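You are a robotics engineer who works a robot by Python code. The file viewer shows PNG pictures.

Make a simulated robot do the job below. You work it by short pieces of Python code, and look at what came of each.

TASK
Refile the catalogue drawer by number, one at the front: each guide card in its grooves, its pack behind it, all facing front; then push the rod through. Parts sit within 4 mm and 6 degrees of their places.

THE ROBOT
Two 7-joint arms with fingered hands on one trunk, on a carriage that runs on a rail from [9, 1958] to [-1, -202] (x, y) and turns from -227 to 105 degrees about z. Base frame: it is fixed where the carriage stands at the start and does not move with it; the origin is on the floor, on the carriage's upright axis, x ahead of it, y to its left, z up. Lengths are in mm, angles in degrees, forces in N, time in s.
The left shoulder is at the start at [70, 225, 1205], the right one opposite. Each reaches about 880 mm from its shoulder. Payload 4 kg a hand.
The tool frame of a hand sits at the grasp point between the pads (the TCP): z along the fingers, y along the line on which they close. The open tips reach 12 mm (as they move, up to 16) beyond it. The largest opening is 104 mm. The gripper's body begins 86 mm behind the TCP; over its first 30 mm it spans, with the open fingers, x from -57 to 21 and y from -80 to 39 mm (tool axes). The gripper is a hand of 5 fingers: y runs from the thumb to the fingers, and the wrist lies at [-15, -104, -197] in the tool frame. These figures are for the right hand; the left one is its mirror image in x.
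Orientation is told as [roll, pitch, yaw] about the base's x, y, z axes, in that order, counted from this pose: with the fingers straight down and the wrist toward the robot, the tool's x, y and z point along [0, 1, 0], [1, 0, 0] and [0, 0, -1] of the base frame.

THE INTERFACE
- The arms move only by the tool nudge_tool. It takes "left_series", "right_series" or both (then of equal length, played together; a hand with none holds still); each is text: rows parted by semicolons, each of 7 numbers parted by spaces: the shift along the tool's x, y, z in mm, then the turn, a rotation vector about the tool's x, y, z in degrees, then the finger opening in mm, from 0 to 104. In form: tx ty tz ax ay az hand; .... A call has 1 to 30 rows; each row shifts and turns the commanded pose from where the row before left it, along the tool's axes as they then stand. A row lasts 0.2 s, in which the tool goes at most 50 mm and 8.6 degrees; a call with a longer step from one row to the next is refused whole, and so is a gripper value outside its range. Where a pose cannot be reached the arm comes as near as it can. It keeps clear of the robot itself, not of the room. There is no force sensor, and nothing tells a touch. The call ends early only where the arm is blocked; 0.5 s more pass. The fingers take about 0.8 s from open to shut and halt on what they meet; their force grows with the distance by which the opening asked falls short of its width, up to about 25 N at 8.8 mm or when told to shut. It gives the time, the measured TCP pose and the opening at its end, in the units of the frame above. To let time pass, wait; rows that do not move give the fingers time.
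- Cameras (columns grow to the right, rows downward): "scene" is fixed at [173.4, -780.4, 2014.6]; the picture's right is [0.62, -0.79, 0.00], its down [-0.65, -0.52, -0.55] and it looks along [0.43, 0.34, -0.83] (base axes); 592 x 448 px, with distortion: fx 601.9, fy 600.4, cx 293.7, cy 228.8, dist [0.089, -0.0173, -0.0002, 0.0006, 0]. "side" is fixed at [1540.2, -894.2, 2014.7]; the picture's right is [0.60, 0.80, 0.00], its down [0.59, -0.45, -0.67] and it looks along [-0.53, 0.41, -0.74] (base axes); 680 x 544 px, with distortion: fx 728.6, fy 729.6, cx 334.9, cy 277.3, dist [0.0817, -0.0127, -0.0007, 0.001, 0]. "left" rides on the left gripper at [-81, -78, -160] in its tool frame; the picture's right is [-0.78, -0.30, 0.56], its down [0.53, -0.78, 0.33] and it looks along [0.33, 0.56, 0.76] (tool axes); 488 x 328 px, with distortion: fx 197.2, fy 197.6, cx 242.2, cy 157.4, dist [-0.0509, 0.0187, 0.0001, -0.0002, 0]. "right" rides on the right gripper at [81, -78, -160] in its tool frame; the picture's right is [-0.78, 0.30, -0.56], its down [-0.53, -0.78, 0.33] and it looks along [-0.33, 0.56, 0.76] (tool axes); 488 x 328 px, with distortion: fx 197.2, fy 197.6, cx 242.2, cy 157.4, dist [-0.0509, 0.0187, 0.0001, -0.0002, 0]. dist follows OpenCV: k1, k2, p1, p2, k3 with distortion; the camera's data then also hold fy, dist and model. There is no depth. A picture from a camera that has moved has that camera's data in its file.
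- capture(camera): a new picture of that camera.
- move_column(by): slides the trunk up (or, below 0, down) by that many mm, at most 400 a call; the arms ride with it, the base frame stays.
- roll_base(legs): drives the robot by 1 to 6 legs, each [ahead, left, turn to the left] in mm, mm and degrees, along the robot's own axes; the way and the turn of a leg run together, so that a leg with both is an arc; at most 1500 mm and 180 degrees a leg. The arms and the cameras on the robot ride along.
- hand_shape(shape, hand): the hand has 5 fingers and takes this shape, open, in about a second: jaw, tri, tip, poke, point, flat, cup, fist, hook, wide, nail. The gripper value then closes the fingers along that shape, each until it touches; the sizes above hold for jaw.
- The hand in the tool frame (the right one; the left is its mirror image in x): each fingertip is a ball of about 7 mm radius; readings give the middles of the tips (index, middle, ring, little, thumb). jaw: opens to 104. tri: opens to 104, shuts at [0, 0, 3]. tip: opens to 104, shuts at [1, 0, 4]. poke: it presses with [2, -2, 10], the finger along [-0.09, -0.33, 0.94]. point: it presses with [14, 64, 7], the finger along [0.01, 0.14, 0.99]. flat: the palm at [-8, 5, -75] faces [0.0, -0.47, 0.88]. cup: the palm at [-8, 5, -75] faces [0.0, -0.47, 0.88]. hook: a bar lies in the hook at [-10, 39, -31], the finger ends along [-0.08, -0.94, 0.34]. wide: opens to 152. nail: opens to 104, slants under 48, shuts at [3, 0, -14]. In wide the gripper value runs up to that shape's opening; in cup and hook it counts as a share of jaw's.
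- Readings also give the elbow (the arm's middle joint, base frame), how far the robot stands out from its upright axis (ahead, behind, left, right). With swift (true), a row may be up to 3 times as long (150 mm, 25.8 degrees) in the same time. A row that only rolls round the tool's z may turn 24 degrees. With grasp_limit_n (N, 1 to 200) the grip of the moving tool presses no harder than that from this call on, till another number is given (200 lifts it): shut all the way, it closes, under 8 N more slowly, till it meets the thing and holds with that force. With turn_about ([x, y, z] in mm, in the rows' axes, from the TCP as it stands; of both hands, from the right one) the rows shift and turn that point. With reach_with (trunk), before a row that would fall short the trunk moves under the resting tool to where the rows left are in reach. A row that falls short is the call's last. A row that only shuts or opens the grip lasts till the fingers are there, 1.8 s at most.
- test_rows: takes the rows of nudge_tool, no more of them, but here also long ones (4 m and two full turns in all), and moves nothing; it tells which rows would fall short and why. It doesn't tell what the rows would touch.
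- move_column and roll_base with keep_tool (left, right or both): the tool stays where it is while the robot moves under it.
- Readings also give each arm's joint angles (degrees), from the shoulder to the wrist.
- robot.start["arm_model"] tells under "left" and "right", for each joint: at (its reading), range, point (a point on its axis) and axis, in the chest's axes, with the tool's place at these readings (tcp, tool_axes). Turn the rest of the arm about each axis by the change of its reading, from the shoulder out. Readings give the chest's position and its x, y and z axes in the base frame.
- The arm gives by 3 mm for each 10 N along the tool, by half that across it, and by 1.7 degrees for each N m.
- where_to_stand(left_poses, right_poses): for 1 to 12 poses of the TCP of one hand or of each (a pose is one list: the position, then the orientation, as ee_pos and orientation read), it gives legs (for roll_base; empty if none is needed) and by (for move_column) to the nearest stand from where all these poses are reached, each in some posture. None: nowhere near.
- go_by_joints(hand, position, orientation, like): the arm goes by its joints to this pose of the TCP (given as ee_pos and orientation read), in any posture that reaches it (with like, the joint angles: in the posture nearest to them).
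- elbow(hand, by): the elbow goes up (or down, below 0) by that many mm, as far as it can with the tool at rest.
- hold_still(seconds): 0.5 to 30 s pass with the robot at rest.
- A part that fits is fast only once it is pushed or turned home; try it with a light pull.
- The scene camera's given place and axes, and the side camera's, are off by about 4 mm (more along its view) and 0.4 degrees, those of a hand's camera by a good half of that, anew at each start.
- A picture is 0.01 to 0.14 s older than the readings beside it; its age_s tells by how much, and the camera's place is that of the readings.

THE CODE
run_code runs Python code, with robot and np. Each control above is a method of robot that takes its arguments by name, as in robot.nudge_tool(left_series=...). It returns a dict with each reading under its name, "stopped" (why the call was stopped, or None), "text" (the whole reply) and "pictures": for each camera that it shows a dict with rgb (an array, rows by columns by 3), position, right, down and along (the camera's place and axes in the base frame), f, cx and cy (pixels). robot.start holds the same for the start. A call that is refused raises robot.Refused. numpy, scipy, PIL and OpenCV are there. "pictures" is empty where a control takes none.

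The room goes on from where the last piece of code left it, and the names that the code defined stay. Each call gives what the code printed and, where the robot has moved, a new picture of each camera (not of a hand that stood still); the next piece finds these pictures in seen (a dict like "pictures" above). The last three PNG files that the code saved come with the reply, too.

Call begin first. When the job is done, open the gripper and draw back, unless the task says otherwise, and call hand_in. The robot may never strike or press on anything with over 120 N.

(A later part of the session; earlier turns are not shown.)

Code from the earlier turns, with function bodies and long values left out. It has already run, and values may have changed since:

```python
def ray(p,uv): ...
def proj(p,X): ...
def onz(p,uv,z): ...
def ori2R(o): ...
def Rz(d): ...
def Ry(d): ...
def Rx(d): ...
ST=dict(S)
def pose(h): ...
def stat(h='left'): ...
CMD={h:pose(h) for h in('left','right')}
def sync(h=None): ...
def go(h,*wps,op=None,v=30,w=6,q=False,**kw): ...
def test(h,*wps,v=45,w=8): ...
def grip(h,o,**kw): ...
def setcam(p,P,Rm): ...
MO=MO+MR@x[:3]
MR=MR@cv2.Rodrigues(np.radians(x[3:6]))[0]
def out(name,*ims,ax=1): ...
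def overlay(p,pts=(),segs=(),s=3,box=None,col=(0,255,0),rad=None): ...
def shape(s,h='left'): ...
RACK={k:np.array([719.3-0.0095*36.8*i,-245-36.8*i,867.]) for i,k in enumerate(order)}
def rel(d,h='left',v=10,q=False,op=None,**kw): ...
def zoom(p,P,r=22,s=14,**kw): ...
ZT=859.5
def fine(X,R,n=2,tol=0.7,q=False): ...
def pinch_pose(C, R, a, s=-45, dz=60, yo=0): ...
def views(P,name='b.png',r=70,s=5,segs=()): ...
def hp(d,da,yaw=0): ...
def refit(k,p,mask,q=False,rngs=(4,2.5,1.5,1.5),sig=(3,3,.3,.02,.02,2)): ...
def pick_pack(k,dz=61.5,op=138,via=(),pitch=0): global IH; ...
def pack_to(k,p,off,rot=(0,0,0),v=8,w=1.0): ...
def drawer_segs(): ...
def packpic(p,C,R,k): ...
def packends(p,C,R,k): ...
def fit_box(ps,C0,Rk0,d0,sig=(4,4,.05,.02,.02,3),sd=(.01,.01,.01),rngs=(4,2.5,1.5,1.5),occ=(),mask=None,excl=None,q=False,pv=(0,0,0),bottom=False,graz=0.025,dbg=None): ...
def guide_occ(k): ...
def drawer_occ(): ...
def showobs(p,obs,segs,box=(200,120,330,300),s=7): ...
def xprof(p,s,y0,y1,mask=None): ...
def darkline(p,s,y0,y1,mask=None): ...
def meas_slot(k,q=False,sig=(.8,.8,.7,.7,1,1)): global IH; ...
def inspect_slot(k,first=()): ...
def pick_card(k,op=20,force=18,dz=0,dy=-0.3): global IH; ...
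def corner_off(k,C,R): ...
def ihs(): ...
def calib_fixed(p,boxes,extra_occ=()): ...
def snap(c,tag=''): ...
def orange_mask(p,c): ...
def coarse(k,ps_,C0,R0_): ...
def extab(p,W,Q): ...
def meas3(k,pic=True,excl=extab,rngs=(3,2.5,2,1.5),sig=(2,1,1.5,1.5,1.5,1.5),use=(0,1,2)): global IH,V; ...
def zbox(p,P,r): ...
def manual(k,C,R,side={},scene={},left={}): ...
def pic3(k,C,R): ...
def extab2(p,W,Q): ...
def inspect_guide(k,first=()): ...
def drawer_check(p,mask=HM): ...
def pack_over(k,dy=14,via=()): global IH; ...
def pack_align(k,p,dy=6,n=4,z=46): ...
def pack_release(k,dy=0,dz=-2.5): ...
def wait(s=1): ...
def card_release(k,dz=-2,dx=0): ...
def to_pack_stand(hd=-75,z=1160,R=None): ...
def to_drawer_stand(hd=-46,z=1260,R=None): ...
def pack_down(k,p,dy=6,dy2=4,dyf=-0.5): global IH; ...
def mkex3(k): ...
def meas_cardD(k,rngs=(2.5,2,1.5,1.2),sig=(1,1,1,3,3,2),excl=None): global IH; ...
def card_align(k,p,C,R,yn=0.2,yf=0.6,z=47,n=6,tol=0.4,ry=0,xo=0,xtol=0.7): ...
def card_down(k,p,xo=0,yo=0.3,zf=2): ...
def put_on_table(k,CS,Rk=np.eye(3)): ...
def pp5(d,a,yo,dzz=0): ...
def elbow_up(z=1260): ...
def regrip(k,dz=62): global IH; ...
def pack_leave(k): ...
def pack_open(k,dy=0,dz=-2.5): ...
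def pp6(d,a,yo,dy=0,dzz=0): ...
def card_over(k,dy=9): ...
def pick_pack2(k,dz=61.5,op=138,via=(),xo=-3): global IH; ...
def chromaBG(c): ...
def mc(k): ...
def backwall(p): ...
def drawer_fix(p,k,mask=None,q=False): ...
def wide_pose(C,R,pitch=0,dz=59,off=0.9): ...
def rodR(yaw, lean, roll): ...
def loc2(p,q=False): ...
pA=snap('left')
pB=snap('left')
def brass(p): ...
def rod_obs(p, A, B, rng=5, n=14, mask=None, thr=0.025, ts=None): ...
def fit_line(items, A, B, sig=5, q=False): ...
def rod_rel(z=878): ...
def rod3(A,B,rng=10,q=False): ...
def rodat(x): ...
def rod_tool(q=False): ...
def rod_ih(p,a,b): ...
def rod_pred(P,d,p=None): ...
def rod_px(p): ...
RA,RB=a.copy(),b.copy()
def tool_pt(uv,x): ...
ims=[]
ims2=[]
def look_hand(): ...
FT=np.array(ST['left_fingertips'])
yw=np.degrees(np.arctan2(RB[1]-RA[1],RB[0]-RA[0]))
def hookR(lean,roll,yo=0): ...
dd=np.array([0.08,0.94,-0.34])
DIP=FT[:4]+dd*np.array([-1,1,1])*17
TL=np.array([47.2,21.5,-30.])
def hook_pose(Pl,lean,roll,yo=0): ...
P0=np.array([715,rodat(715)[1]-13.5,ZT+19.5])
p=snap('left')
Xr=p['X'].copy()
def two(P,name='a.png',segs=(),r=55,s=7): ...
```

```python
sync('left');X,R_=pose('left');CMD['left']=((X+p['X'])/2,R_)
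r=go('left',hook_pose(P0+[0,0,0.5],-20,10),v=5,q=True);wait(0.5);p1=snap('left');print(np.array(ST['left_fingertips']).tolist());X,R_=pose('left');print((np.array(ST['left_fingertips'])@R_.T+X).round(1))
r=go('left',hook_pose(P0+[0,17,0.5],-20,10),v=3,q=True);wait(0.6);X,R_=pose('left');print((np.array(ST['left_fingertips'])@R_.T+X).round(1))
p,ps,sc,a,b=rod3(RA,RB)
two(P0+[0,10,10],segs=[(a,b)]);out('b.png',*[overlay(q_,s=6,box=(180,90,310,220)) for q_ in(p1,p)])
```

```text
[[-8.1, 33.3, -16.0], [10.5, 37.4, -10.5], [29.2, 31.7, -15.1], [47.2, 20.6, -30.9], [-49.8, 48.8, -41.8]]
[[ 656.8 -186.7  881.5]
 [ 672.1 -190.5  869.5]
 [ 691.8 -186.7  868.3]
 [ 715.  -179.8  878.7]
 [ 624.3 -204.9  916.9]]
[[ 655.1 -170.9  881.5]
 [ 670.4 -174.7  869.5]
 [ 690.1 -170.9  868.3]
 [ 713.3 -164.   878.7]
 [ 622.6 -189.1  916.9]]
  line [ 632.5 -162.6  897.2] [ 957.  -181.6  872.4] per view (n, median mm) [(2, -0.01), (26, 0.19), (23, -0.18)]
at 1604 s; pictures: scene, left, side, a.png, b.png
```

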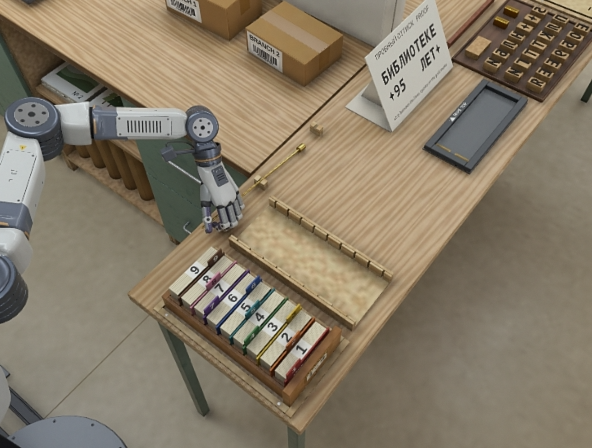

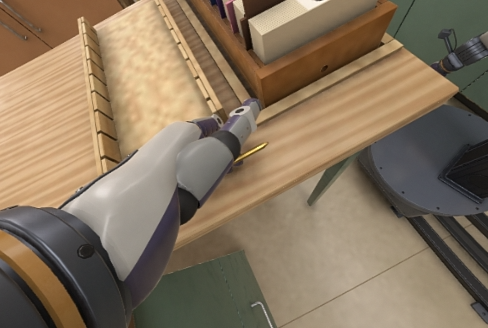

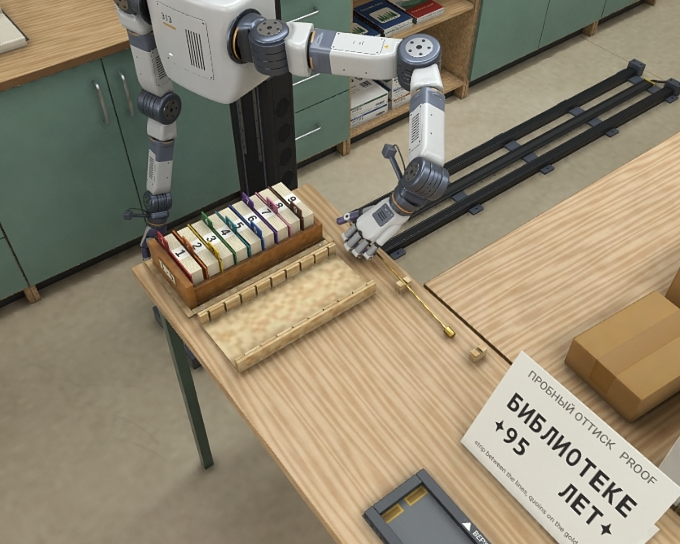

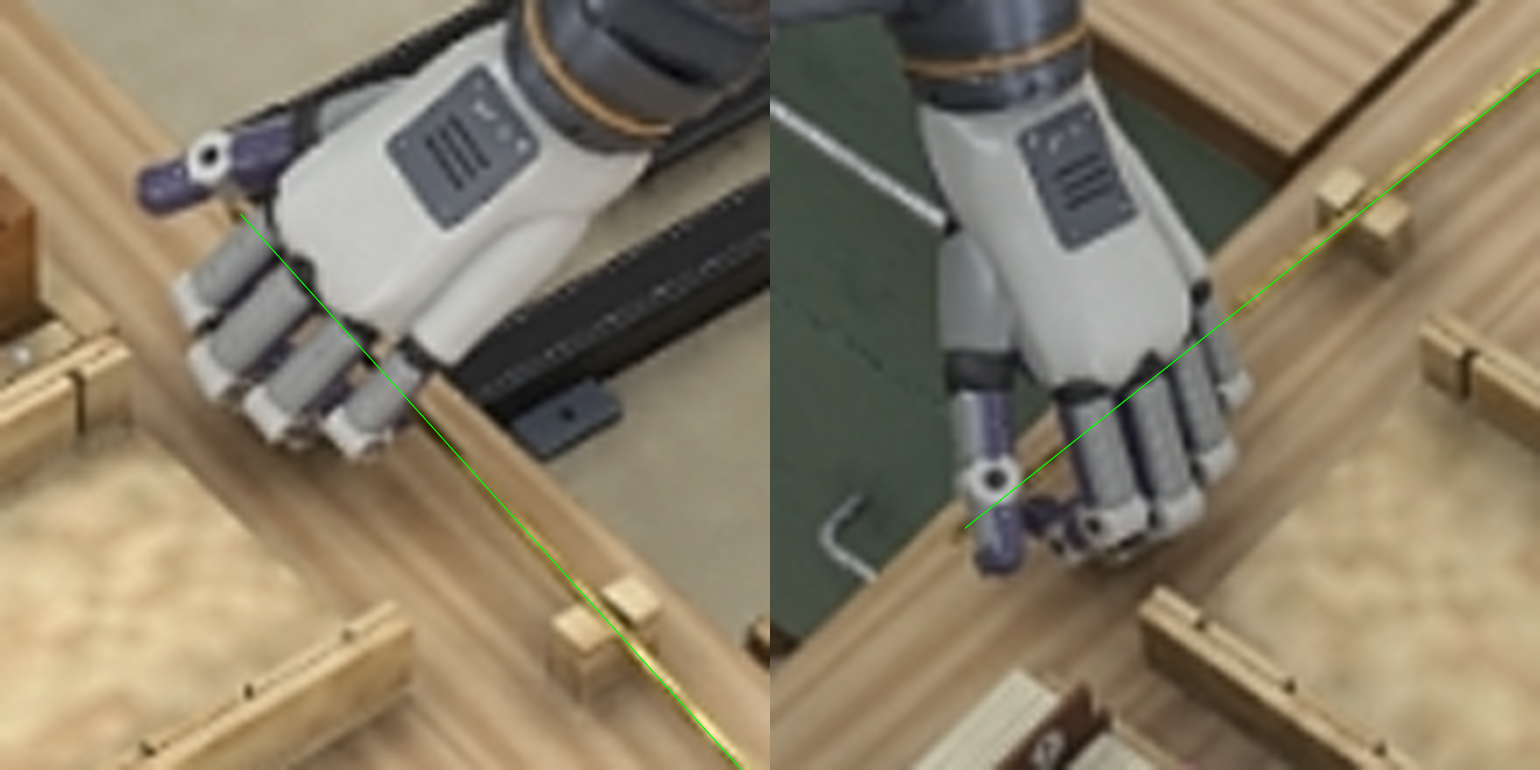

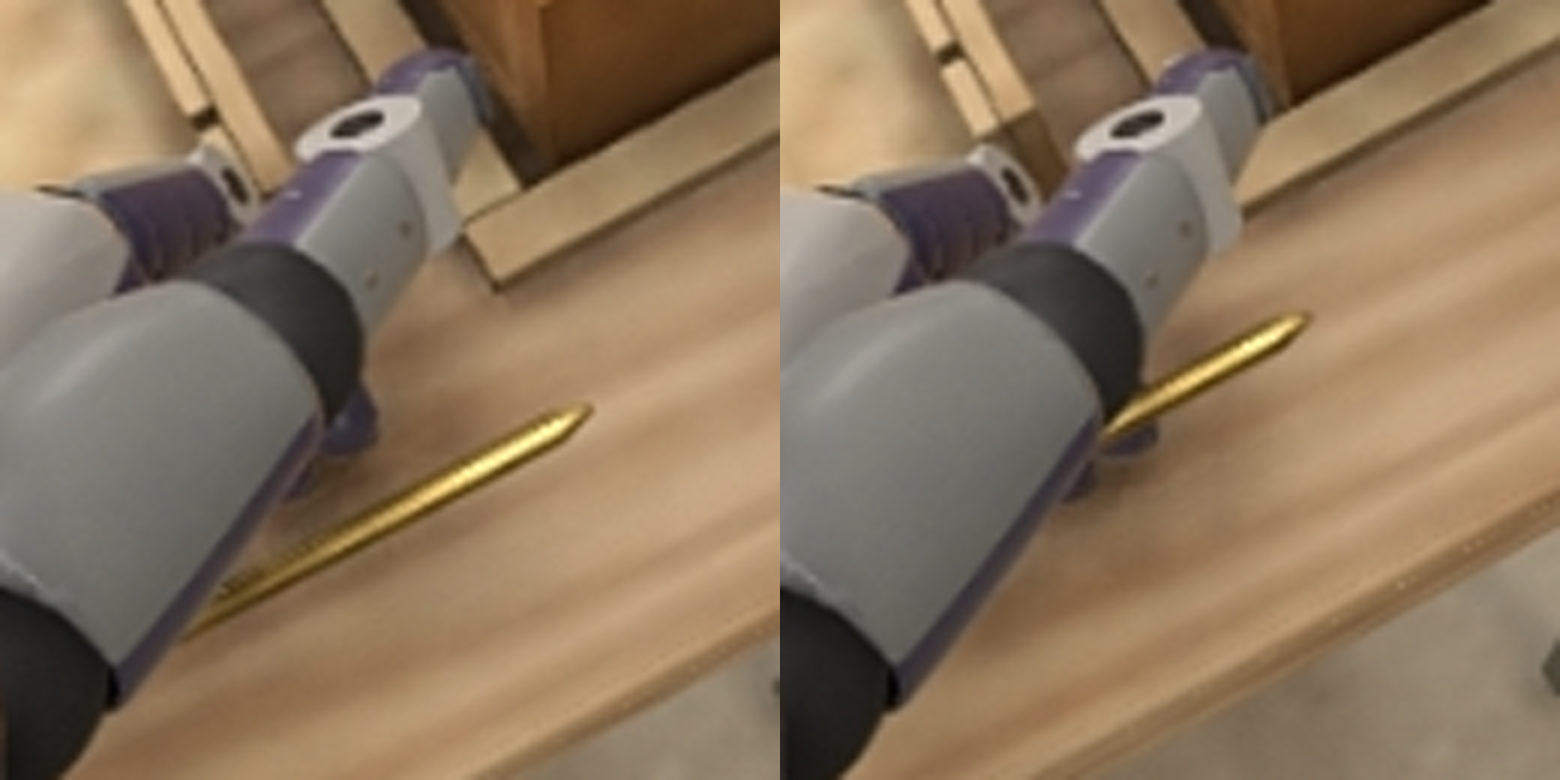

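```python
r=go('left',hook_pose(P0+[0,24,3.5],-20,25),hook_pose(P0+[0,30,10],-20,42),v=2,w=2,q=True);wait(0.6);p1=snap('left')
X,R_=pose('left');print((np.array(ST['left_fingertips'])@R_.T+X).round(1))
r=go('left',hook_pose(P0+[0,30,20],-20,42),v=2,q=True);wait(0.8)
p,ps,sc,a,b=rod3(RA+[0,0,14],RB);stat()
two(P0+[0,10,20],segs=[(a,b)]);out('b.png',*[overlay(q_,s=6,box=(180,70,310,200)) for q_ in(p1,p)])
```

```text
[[ 657.5 -147.6  890.8]
 [ 672.6 -147.8  878. ]
 [ 692.7 -147.8  878.3]
 [ 716.1 -150.8  889.3]
 [ 619.9 -174.3  913.6]]
  line [ 632.5 -160.3  910. ] [ 957.5 -181.1  874.5] per view (n, median mm) [(0, None), (30, -0.02), (25, -0.06)]
left t=1611 [ 670.2 -113.1  906.5] [ -26.5   38.8 -110.4] open 40.0 q [  72.  104.  -80.   81.  107. -101.  -42.] elb [ 541.   64. 1135.] base [-3.9, -87.2, -73.4] chest z 1114.9
at 1611 s; pictures: scene, left, side, a.png, b.png
```

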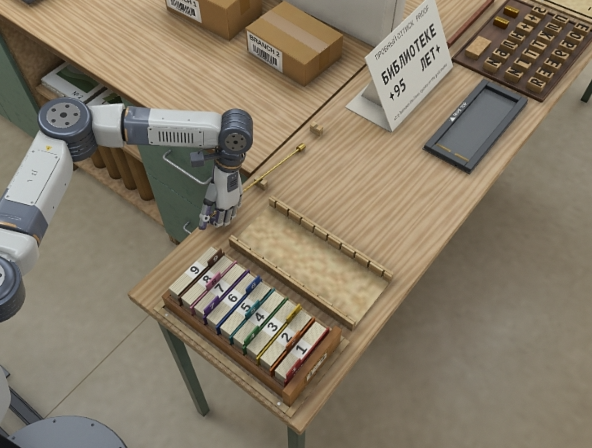

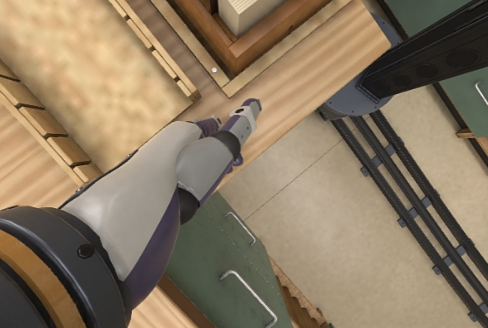

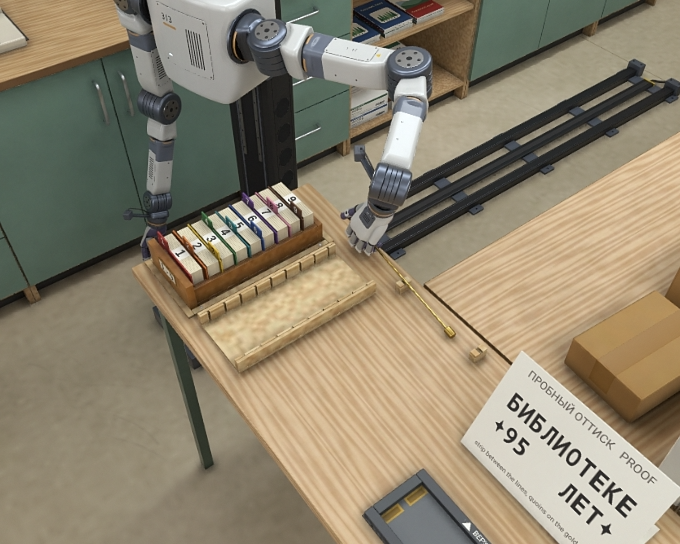

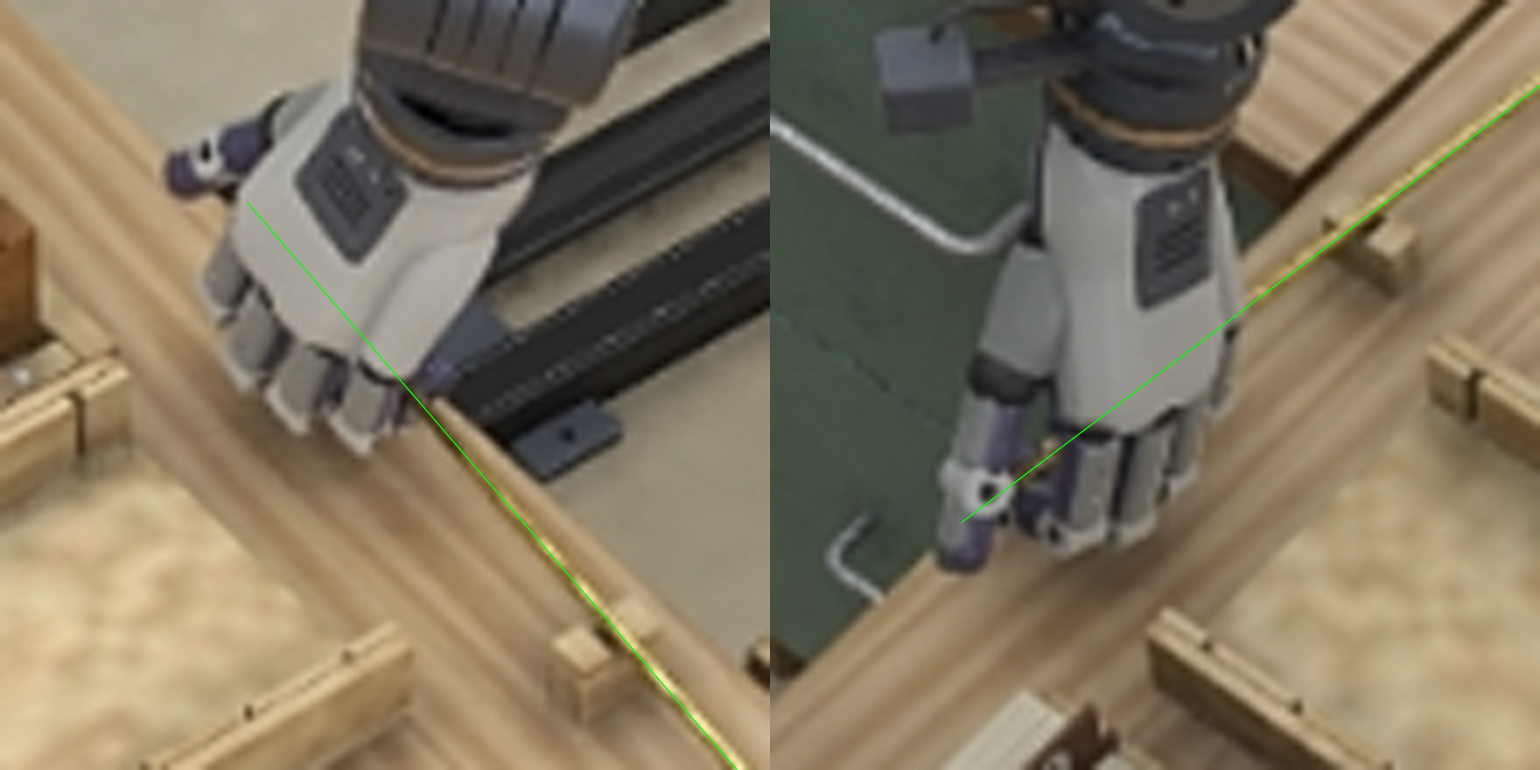

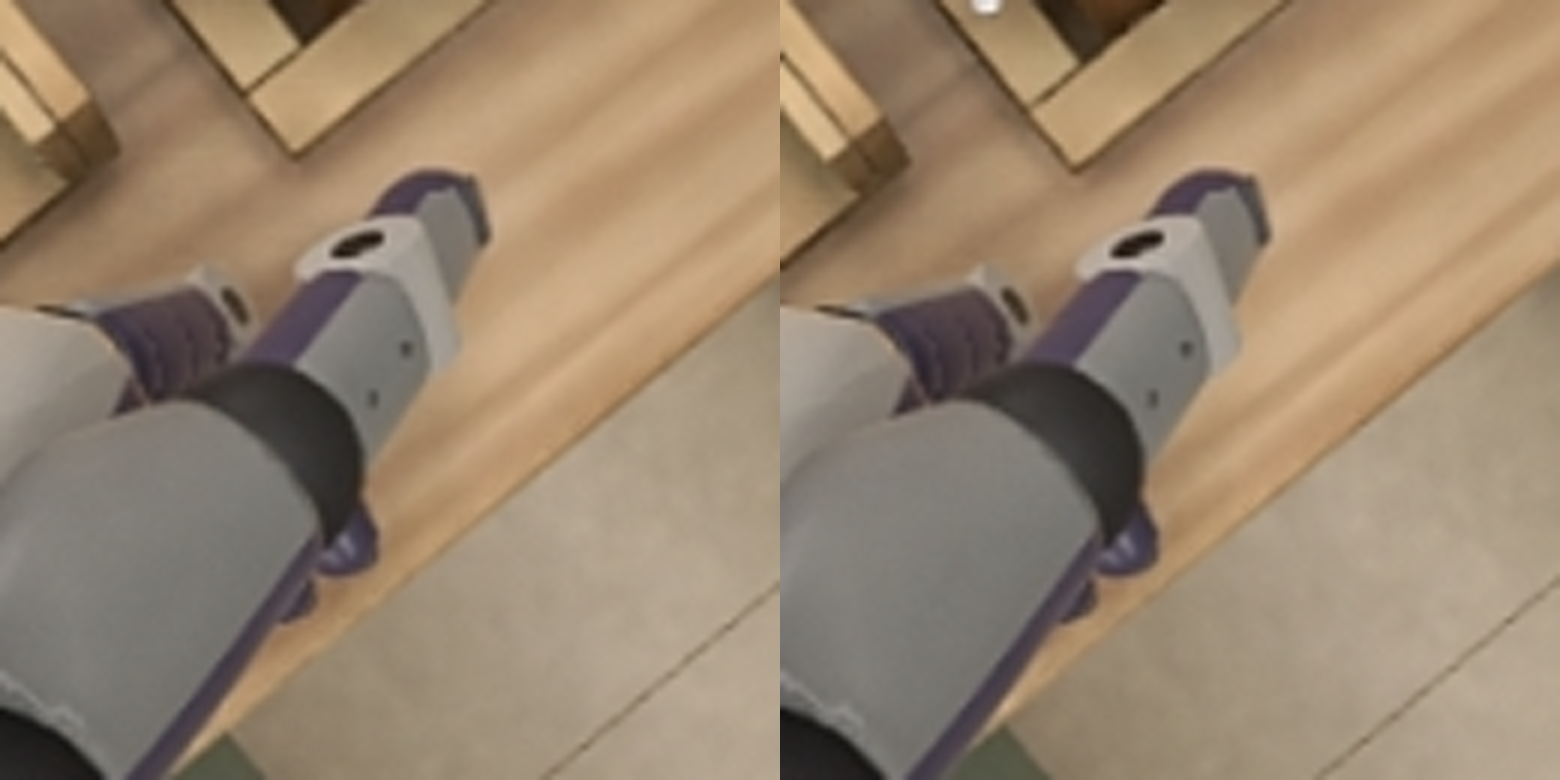

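```python
r=go('left',hook_pose(P0+[0,30,7],-20,42),hook_pose(P0+[40,28,7],-20,42),hook_pose(P0+[40,28,14],-20,42),v=3,q=True);wait(0.6)
ims=[];ims2=[]
for o in (None,75,45):
    if o is not None: grip('left',o,grasp_limit_n=8);wait(0.9)
    print(o,ST['left_opening'],ST['left_fingertips']);p=snap('left');ps=snap('side');sc=snap('scene')
    ims.append(overlay(p,s=4,box=(190,60,320,190)));ims2.append(overlay(ps,s=4,box=(340,215,470,345)))
out('a.png',np.concatenate(ims,1),np.concatenate(ims2,1),ax=0)
```

```text
None 40.0 [[-8.1, 33.3, -16.0], [10.5, 37.4, -10.5], [29.2, 31.7, -15.1], [46.1, 21.1, -29.8], [-49.8, 48.8, -41.8]]
opening 31.1
75 28.0 [[-7.8, 16.3, -25.5], [9.9, 17.6, -20.3], [27.3, 12.4, -25.8], [46.8, 13.9, -35.9], [-44.3, 51.1, -43.2]]
opening 24.9
45 23.5 [[-7.1, 10.7, -32.7], [9.5, 11.1, -27.2], [28.0, 10.1, -29.8], [44.8, 10.2, -39.2], [-40.3, 51.7, -42.7]]
at 1620 s; pictures: scene, left, side, a.png
```

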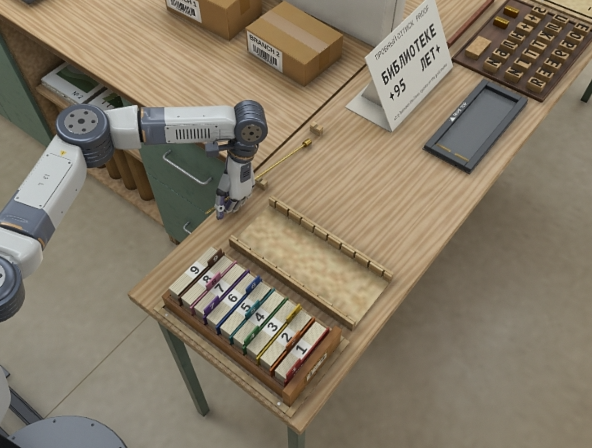

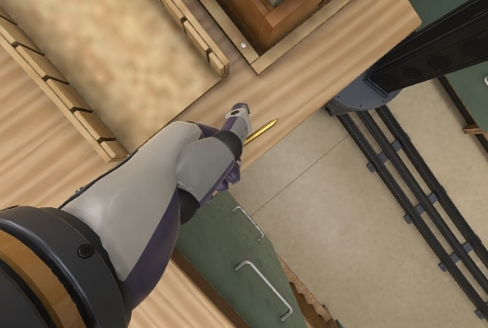

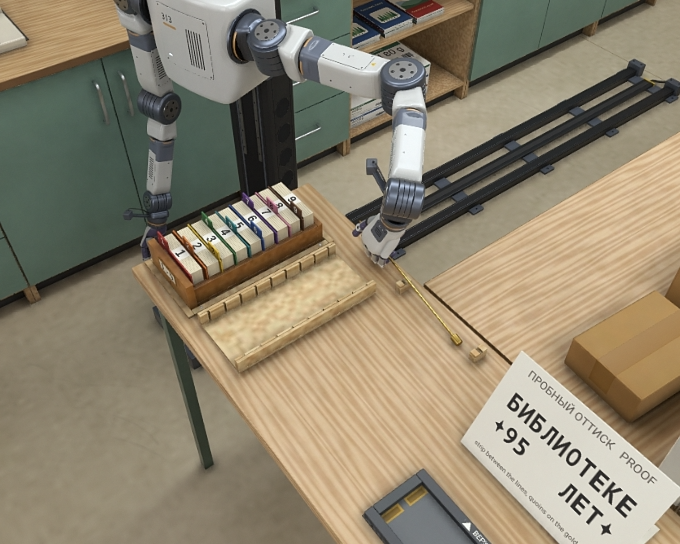

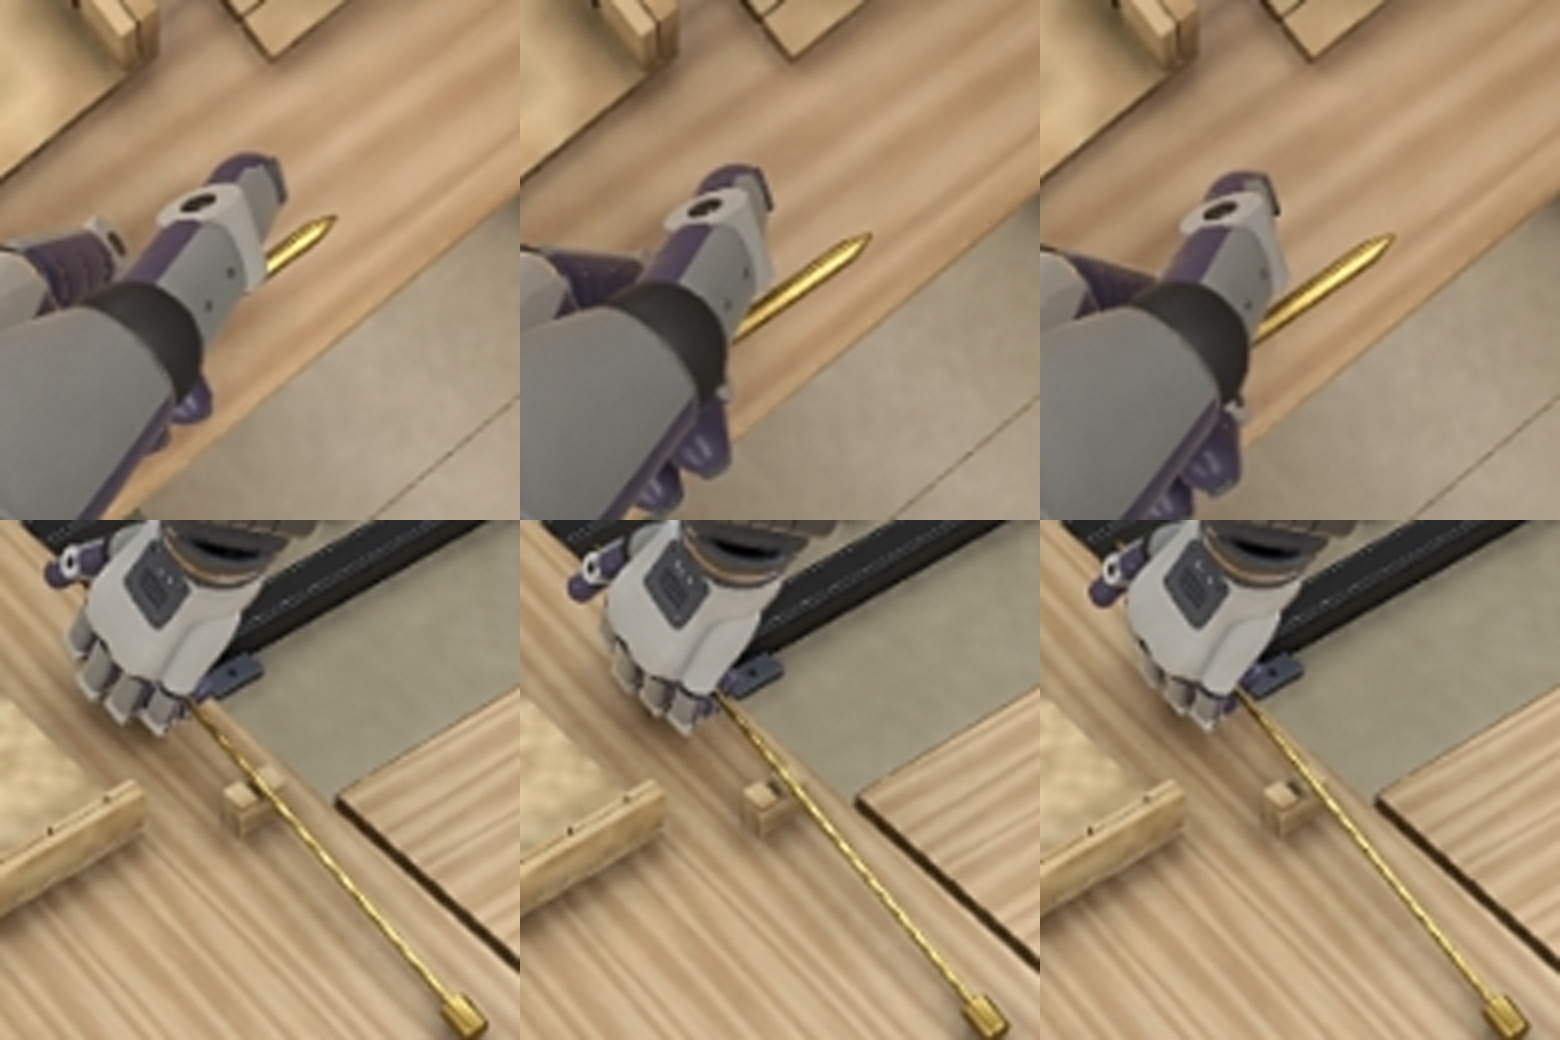

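```python
ims=[];ims2=[]
def rec():
    global p,ps,sc
    print(ST['left_opening'],ST['left_fingertips']);p=snap('left');ps=snap('side');sc=snap('scene')
    ims.append(overlay(p,s=4,box=(190,60,320,190)));ims2.append(overlay(ps,s=4,box=(345,220,475,350)))
grip('left',0,grasp_limit_n=12);wait(1.5);rec()
rel([0,0,10],v=2,q=True);wait(1);rec()
rel([0,0,10],v=2,q=True);wait(1);rec()
out('a.png',np.concatenate(ims,1),np.concatenate(ims2,1),ax=0);stat()
```

```text
opening 20.7
17.9 [[-7.1, 4.9, -38.3], [10.3, 6.1, -36.4], [27.2, 4.0, -35.6], [44.8, 8.4, -41.1], [-40.3, 51.7, -42.7]]
12.0 [[-7.8, -0.5, -45.2], [10.3, 3.2, -46.5], [27.0, -2.6, -42.6], [44.8, 8.4, -41.1], [-40.3, 51.7, -42.7]]
8.1 [[-7.6, 0.4, -52.2], [10.2, 3.3, -53.1], [26.8, -2.9, -49.8], [44.8, 8.4, -41.1], [-40.3, 51.7, -42.7]]
left t=1627 [ 710.2 -114.1  920.3] [ -26.4   38.7 -110.3] open 8.1 q [  72.   98.  -75.   68.  103. -107.  -49.] elb [ 554.   34. 1130.] base [-3.9, -87.2, -73.4] chest z 1114.9
at 1627 s; pictures: scene, left, side, a.png
```

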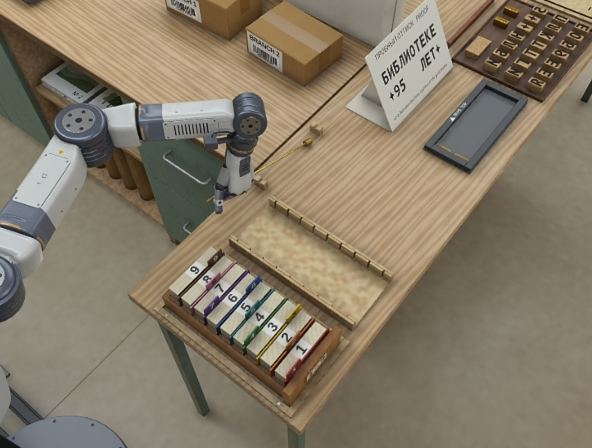

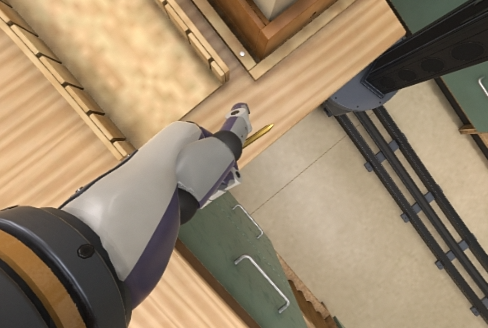

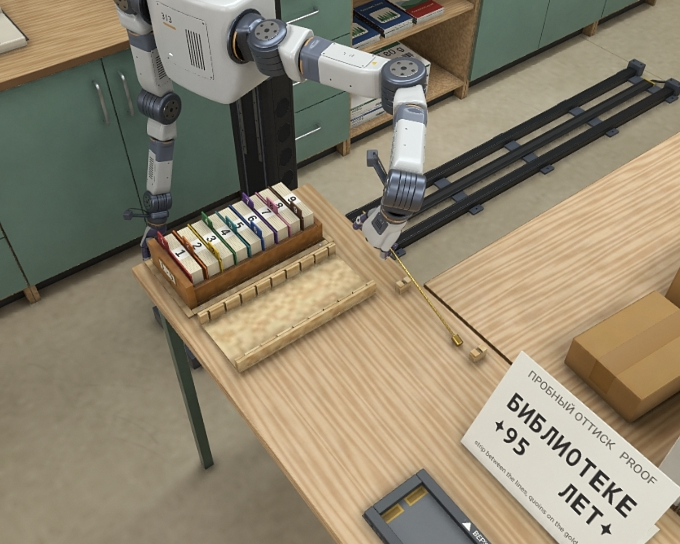

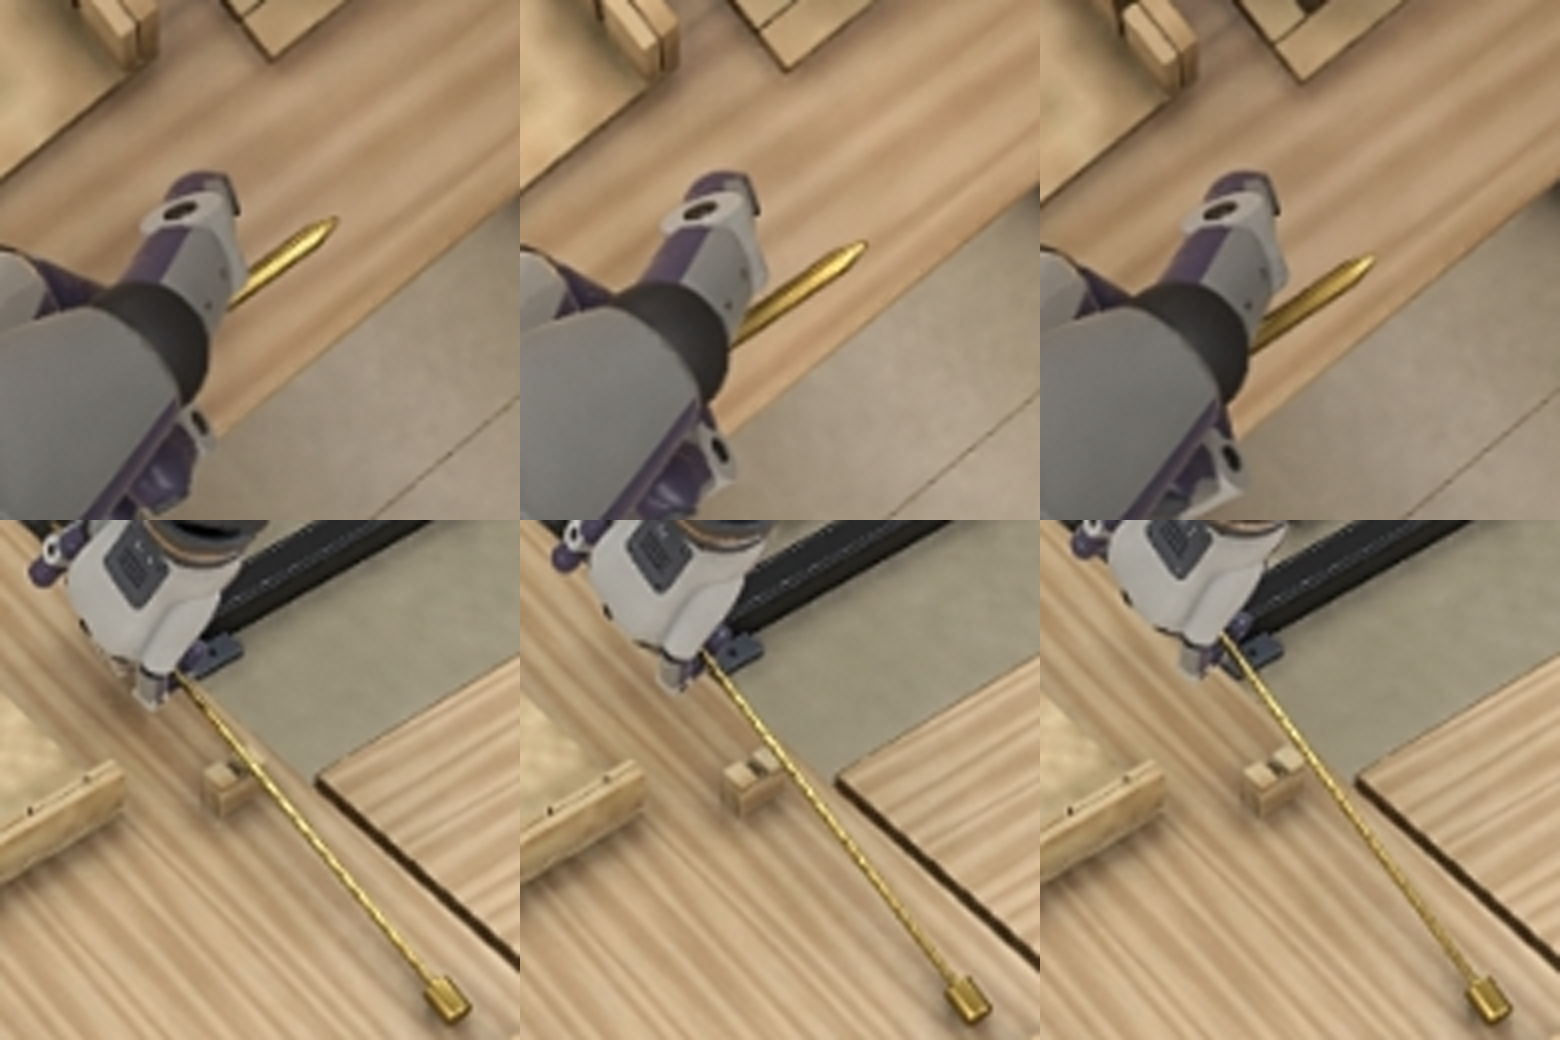

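```python
ims=[];ims2=[]
wait(3);rec()
TH=np.array([20,22,-50.])   # about the middle of the fist's tunnel
def hook_at(Pm,lean,roll,yo=0):
    Rt=hookR(lean,roll,yo);return np.array(Pm,float)-Rt@TH,Rt
X,R_=CMD['left'];PM=X+R_@TH;print(PM)
r=go('left',hook_at(PM,-16,32),v=2,w=1.5,q=True);wait(1);rec()
r=go('left',hook_at(PM,-11,30),v=2,w=1.0,q=True);wait(1);rec()
out('a.png',np.concatenate(ims,1),np.concatenate(ims2,1),ax=0);stat()
```

```text
6.7 [[-6.1, -0.6, -59.4], [10.0, 0.2, -58.8], [27.0, -2.6, -58.1], [44.8, 8.4, -41.1], [-40.3, 51.7, -42.7]]
[ 733.8 -164.2  936. ]
6.7 [[-7.3, -1.4, -64.8], [9.8, -1.9, -64.0], [26.8, -3.2, -65.1], [44.8, 8.4, -41.1], [-40.3, 51.7, -42.7]]
6.7 [[-8.1, -2.0, -65.3], [9.9, -2.7, -66.4], [27.3, -4.0, -68.5], [44.8, 8.4, -41.1], [-40.3, 51.7, -42.7]]
left t=1636 [ 711.6 -118.2  906.8] [-13.2  29.6 -99.6] open 6.7 q [ 77. 107. -81.  79. 107. -91. -47.] elb [ 532.   82. 1134.] base [-3.9, -87.2, -73.4] chest z 1114.8
at 1636 s; pictures: scene, left, side, a.png
```

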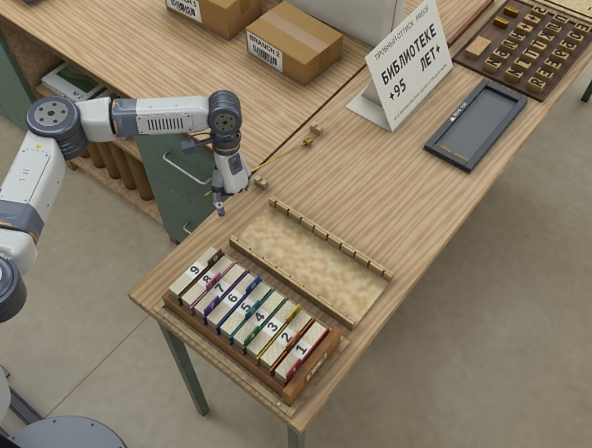

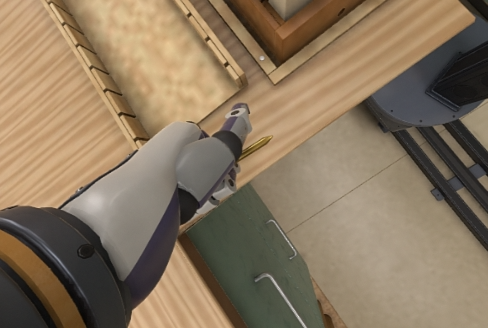

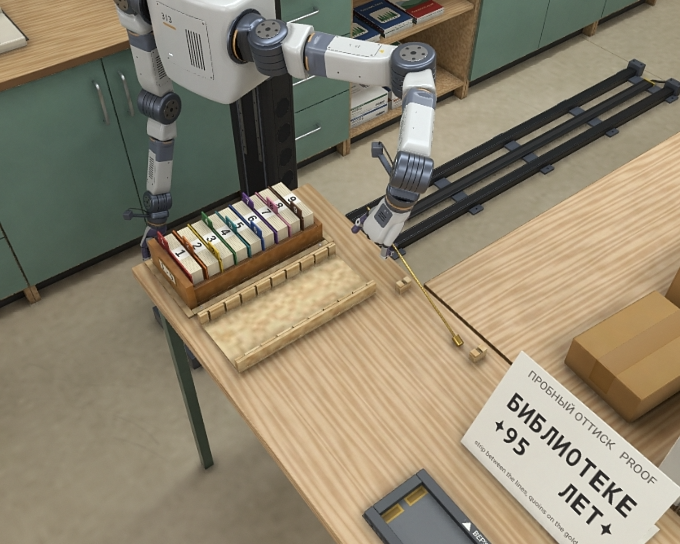

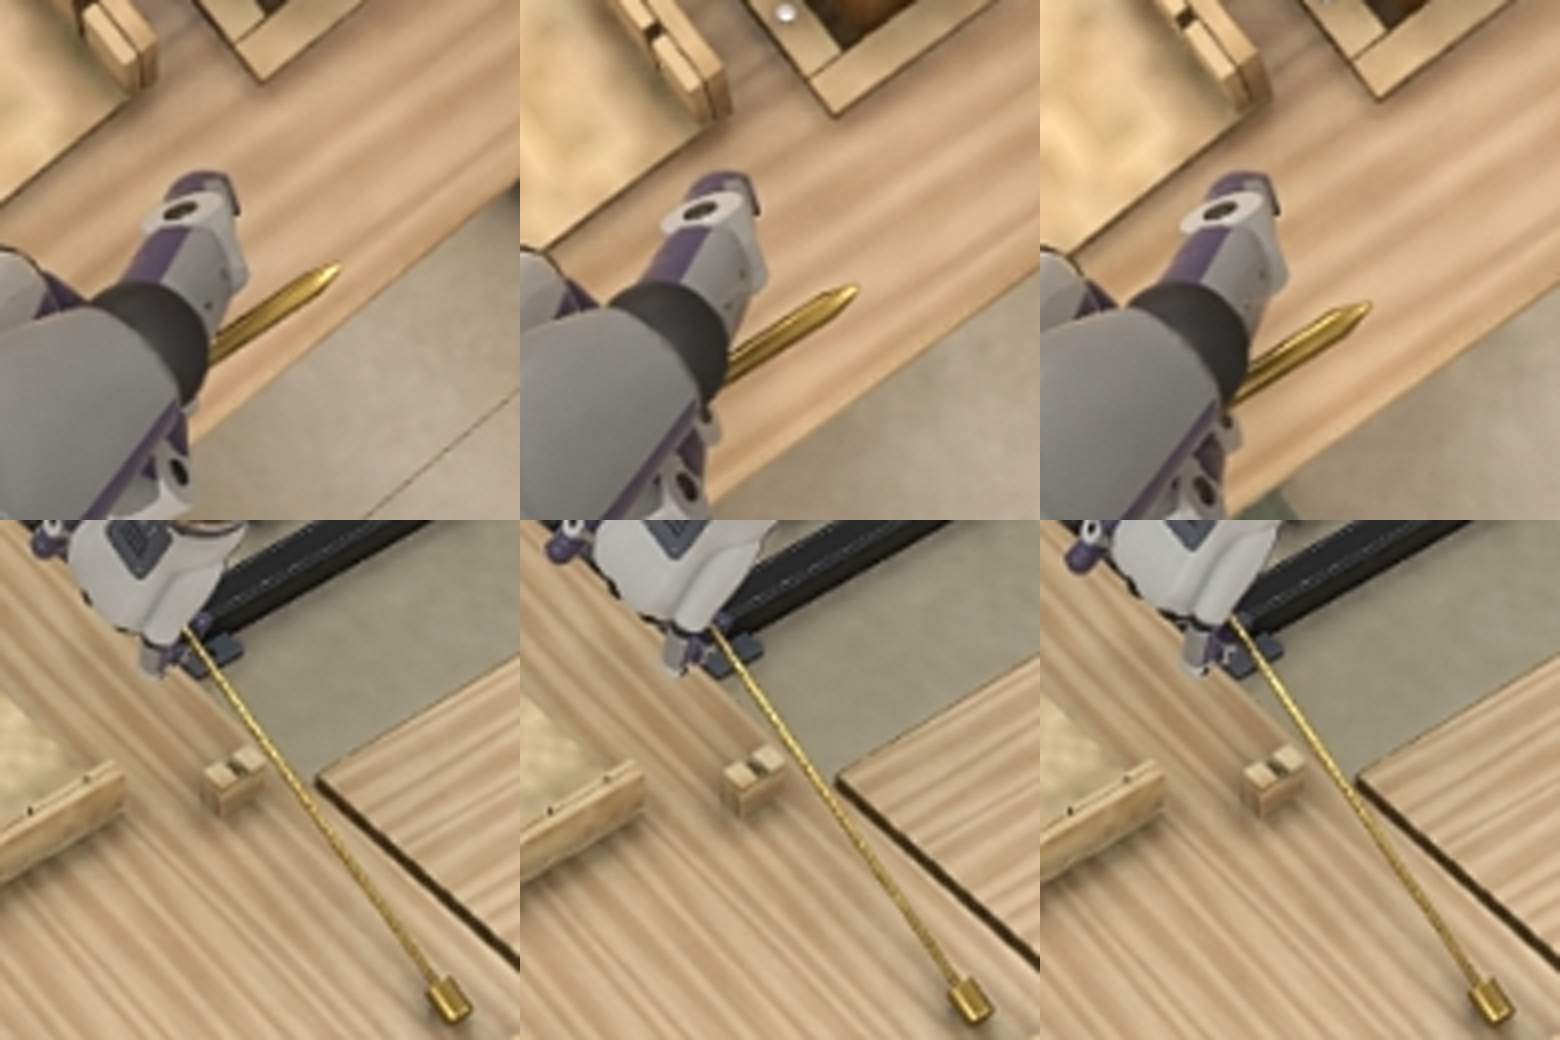

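```python
def rod3(A,B,rng=10,q=False,mask=None,n=40,cams=('side','scene')):
    p=snap('left');loc2(p,q=True);ps=snap('side');sc=snap('scene')
    ts=np.r_[np.linspace(0,0.1,9),np.linspace(0.12,1,n)]
    for r_ in (rng,rng*0.7,4):
        its=[(p,rod_obs(p,A,B,ts=ts,mask=mask,rng=r_),.5),(ps,rod_obs(ps,A,B,n=n,rng=min(5,r_*0.6)),.7),(sc,rod_obs(sc,A,B,n=n,rng=min(4,r_*0.5)),.9)]
        A,B=fit_line(its,A,B,q=q or r_!=4,sig=8)
    return p,ps,sc,A,B
def ih(p,a,b):
    d=p['R'].T@(a-b);d/=np.linalg.norm(d);A_=p['R'].T@(a-p['X']);f=lambda x:(A_+d*(x-A_[0])/d[0]).round(1)
    print('   in hand: a',A_.round(1),'at x=-40',f(-40),'at -8',f(-8),'at 45',f(45),'dir',d.round(3));return A_,d
Kn=onz(ps,(457.5,340),867.5);print(Kn)
loc2(p);o_,d_=ray(p,(268,137.8));T_=[o_+d_*t for t in np.arange(100,200,0.5)];T_=min(T_,key=lambda q:abs(np.linalg.norm(q-Kn)-341)+abs(q[1]+160)*0.3);print(T_)
p,ps,sc,a,b=rod3(T_,Kn+(T_-Kn)*15/341,rng=6);ih(p,a,b)
out('a.png',overlay(ps,s=5,box=(345,205,485,365),segs=[(a,b)]),overlay(sc,s=5,box=(190,100,330,260),segs=[(a,b)]))
```

```text
[ 992.2 -179.   867.5]
  loc n=3 near=3 TCP [711.31, -119.02, 907.27] reading [711.6, -118.2, 906.8] drot [-0.12, 0.06, 0.03] sig [0.72, 0.82, 0.9, 0.15, 0.17, 0.18]
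[ 664.9 -147.2  957.5]
  line [ 666.4 -146.1  962.6] [ 978.8 -180.7  876.1] per view (n, median mm) [(7, 0.08), (27, 0.03), (23, -0.11)]
   in hand: a [-53.6   2.8 -54.1] at x=-40 [-40.    4.  -53.6] at -8 [ -8.    6.6 -52.6] at 45 [ 45.   11.1 -50.9] dir [-1.  -0.1 -0. ]
at 1636 s; pictures: a.png
```

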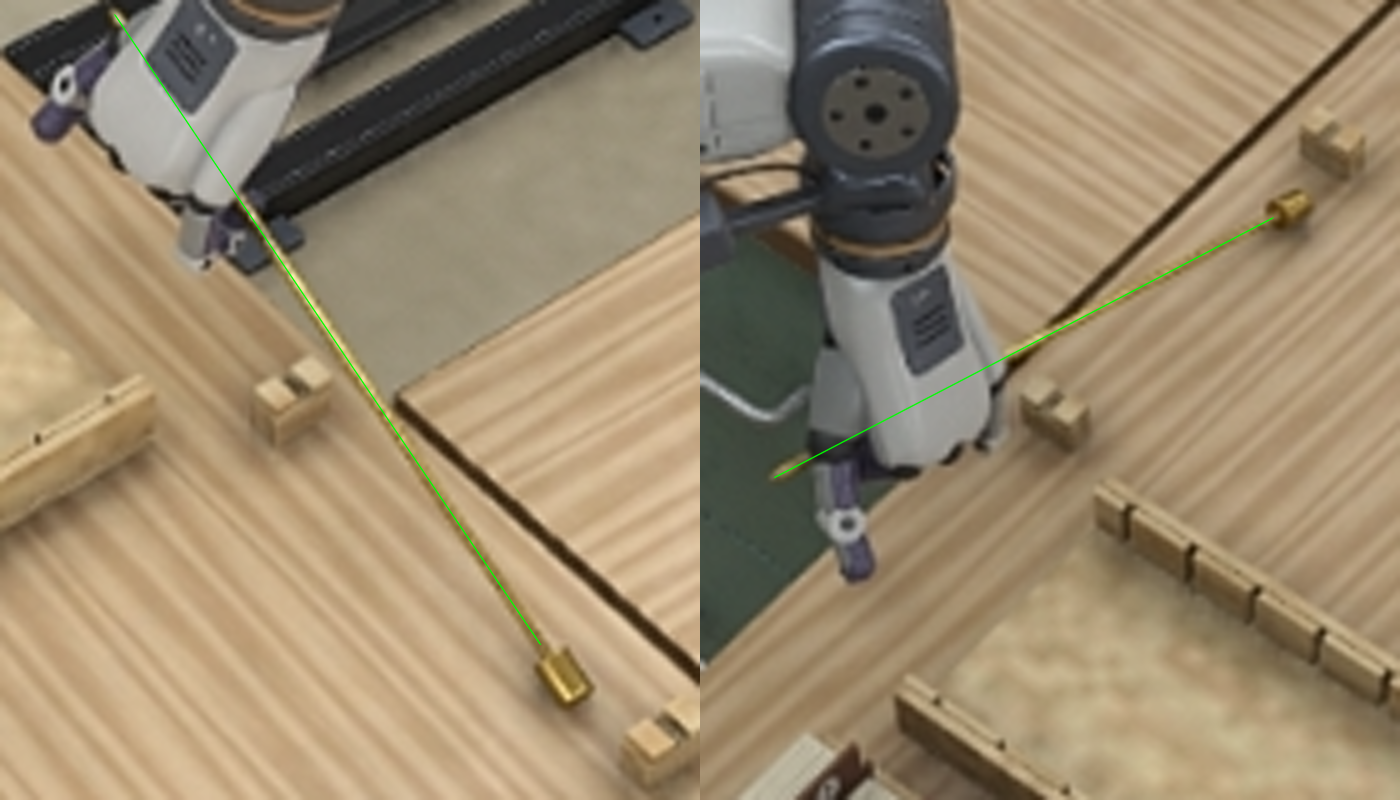

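```python
ims=[];ims2=[]
for lean in(-7,-3,1):
    r=go('left',hook_at(PM,lean,30),v=2,w=1.0,q=True);wait(1);rec()
    p,ps,sc,a,b=rod3(a,b,rng=9);ih(p,a,b)
    if b[2]>886: break
out('a.png',np.concatenate(ims,1),np.concatenate(ims2,1),ax=0);stat()
```

```text
6.7 [[-7.9, -1.2, -65.5], [10.0, -3.4, -67.4], [26.8, -4.4, -69.7], [44.8, 8.4, -41.1], [-40.3, 51.7, -42.7]]
  line [ 666.4 -146.   962.4] [ 978.7 -180.4  875.5] per view (n, median mm) [(7, 0.13), (28, 0.04), (23, -0.08)]
   in hand: a [-52.1  -0.  -58.1] at x=-40 [-40.    1.4 -56.9] at -8 [ -8.    5.2 -53.8] at 45 [ 45.   11.4 -48.7] dir [-1.  -0.1 -0.1]
6.7 [[-7.9, -1.2, -65.5], [10.0, -3.4, -67.4], [26.8, -4.4, -69.7], [44.8, 8.4, -41.1], [-49.9, 49.6, -42.5]]
  line [ 665.2 -145.1  957.9] [ 982.  -180.2  887.8] per view (n, median mm) [(7, 0.09), (26, -0.04), (23, -0.08)]
   in hand: a [-51.1   0.2 -57.8] at x=-40 [-40.    1.6 -56.6] at -8 [ -8.    5.8 -53. ] at 45 [ 45.   12.7 -47.1] dir [-1.  -0.1 -0.1]
left t=1641 [ 714.2 -118.3  904.4] [ -3.9  29.9 -94.9] open 6.7 q [ 77. 111. -81.  86. 102. -84. -44.] elb [ 516.  102. 1139.] base [-3.9, -87.2, -73.4] chest z 1114.8
at 1641 s; pictures: scene, left, side, a.png
```

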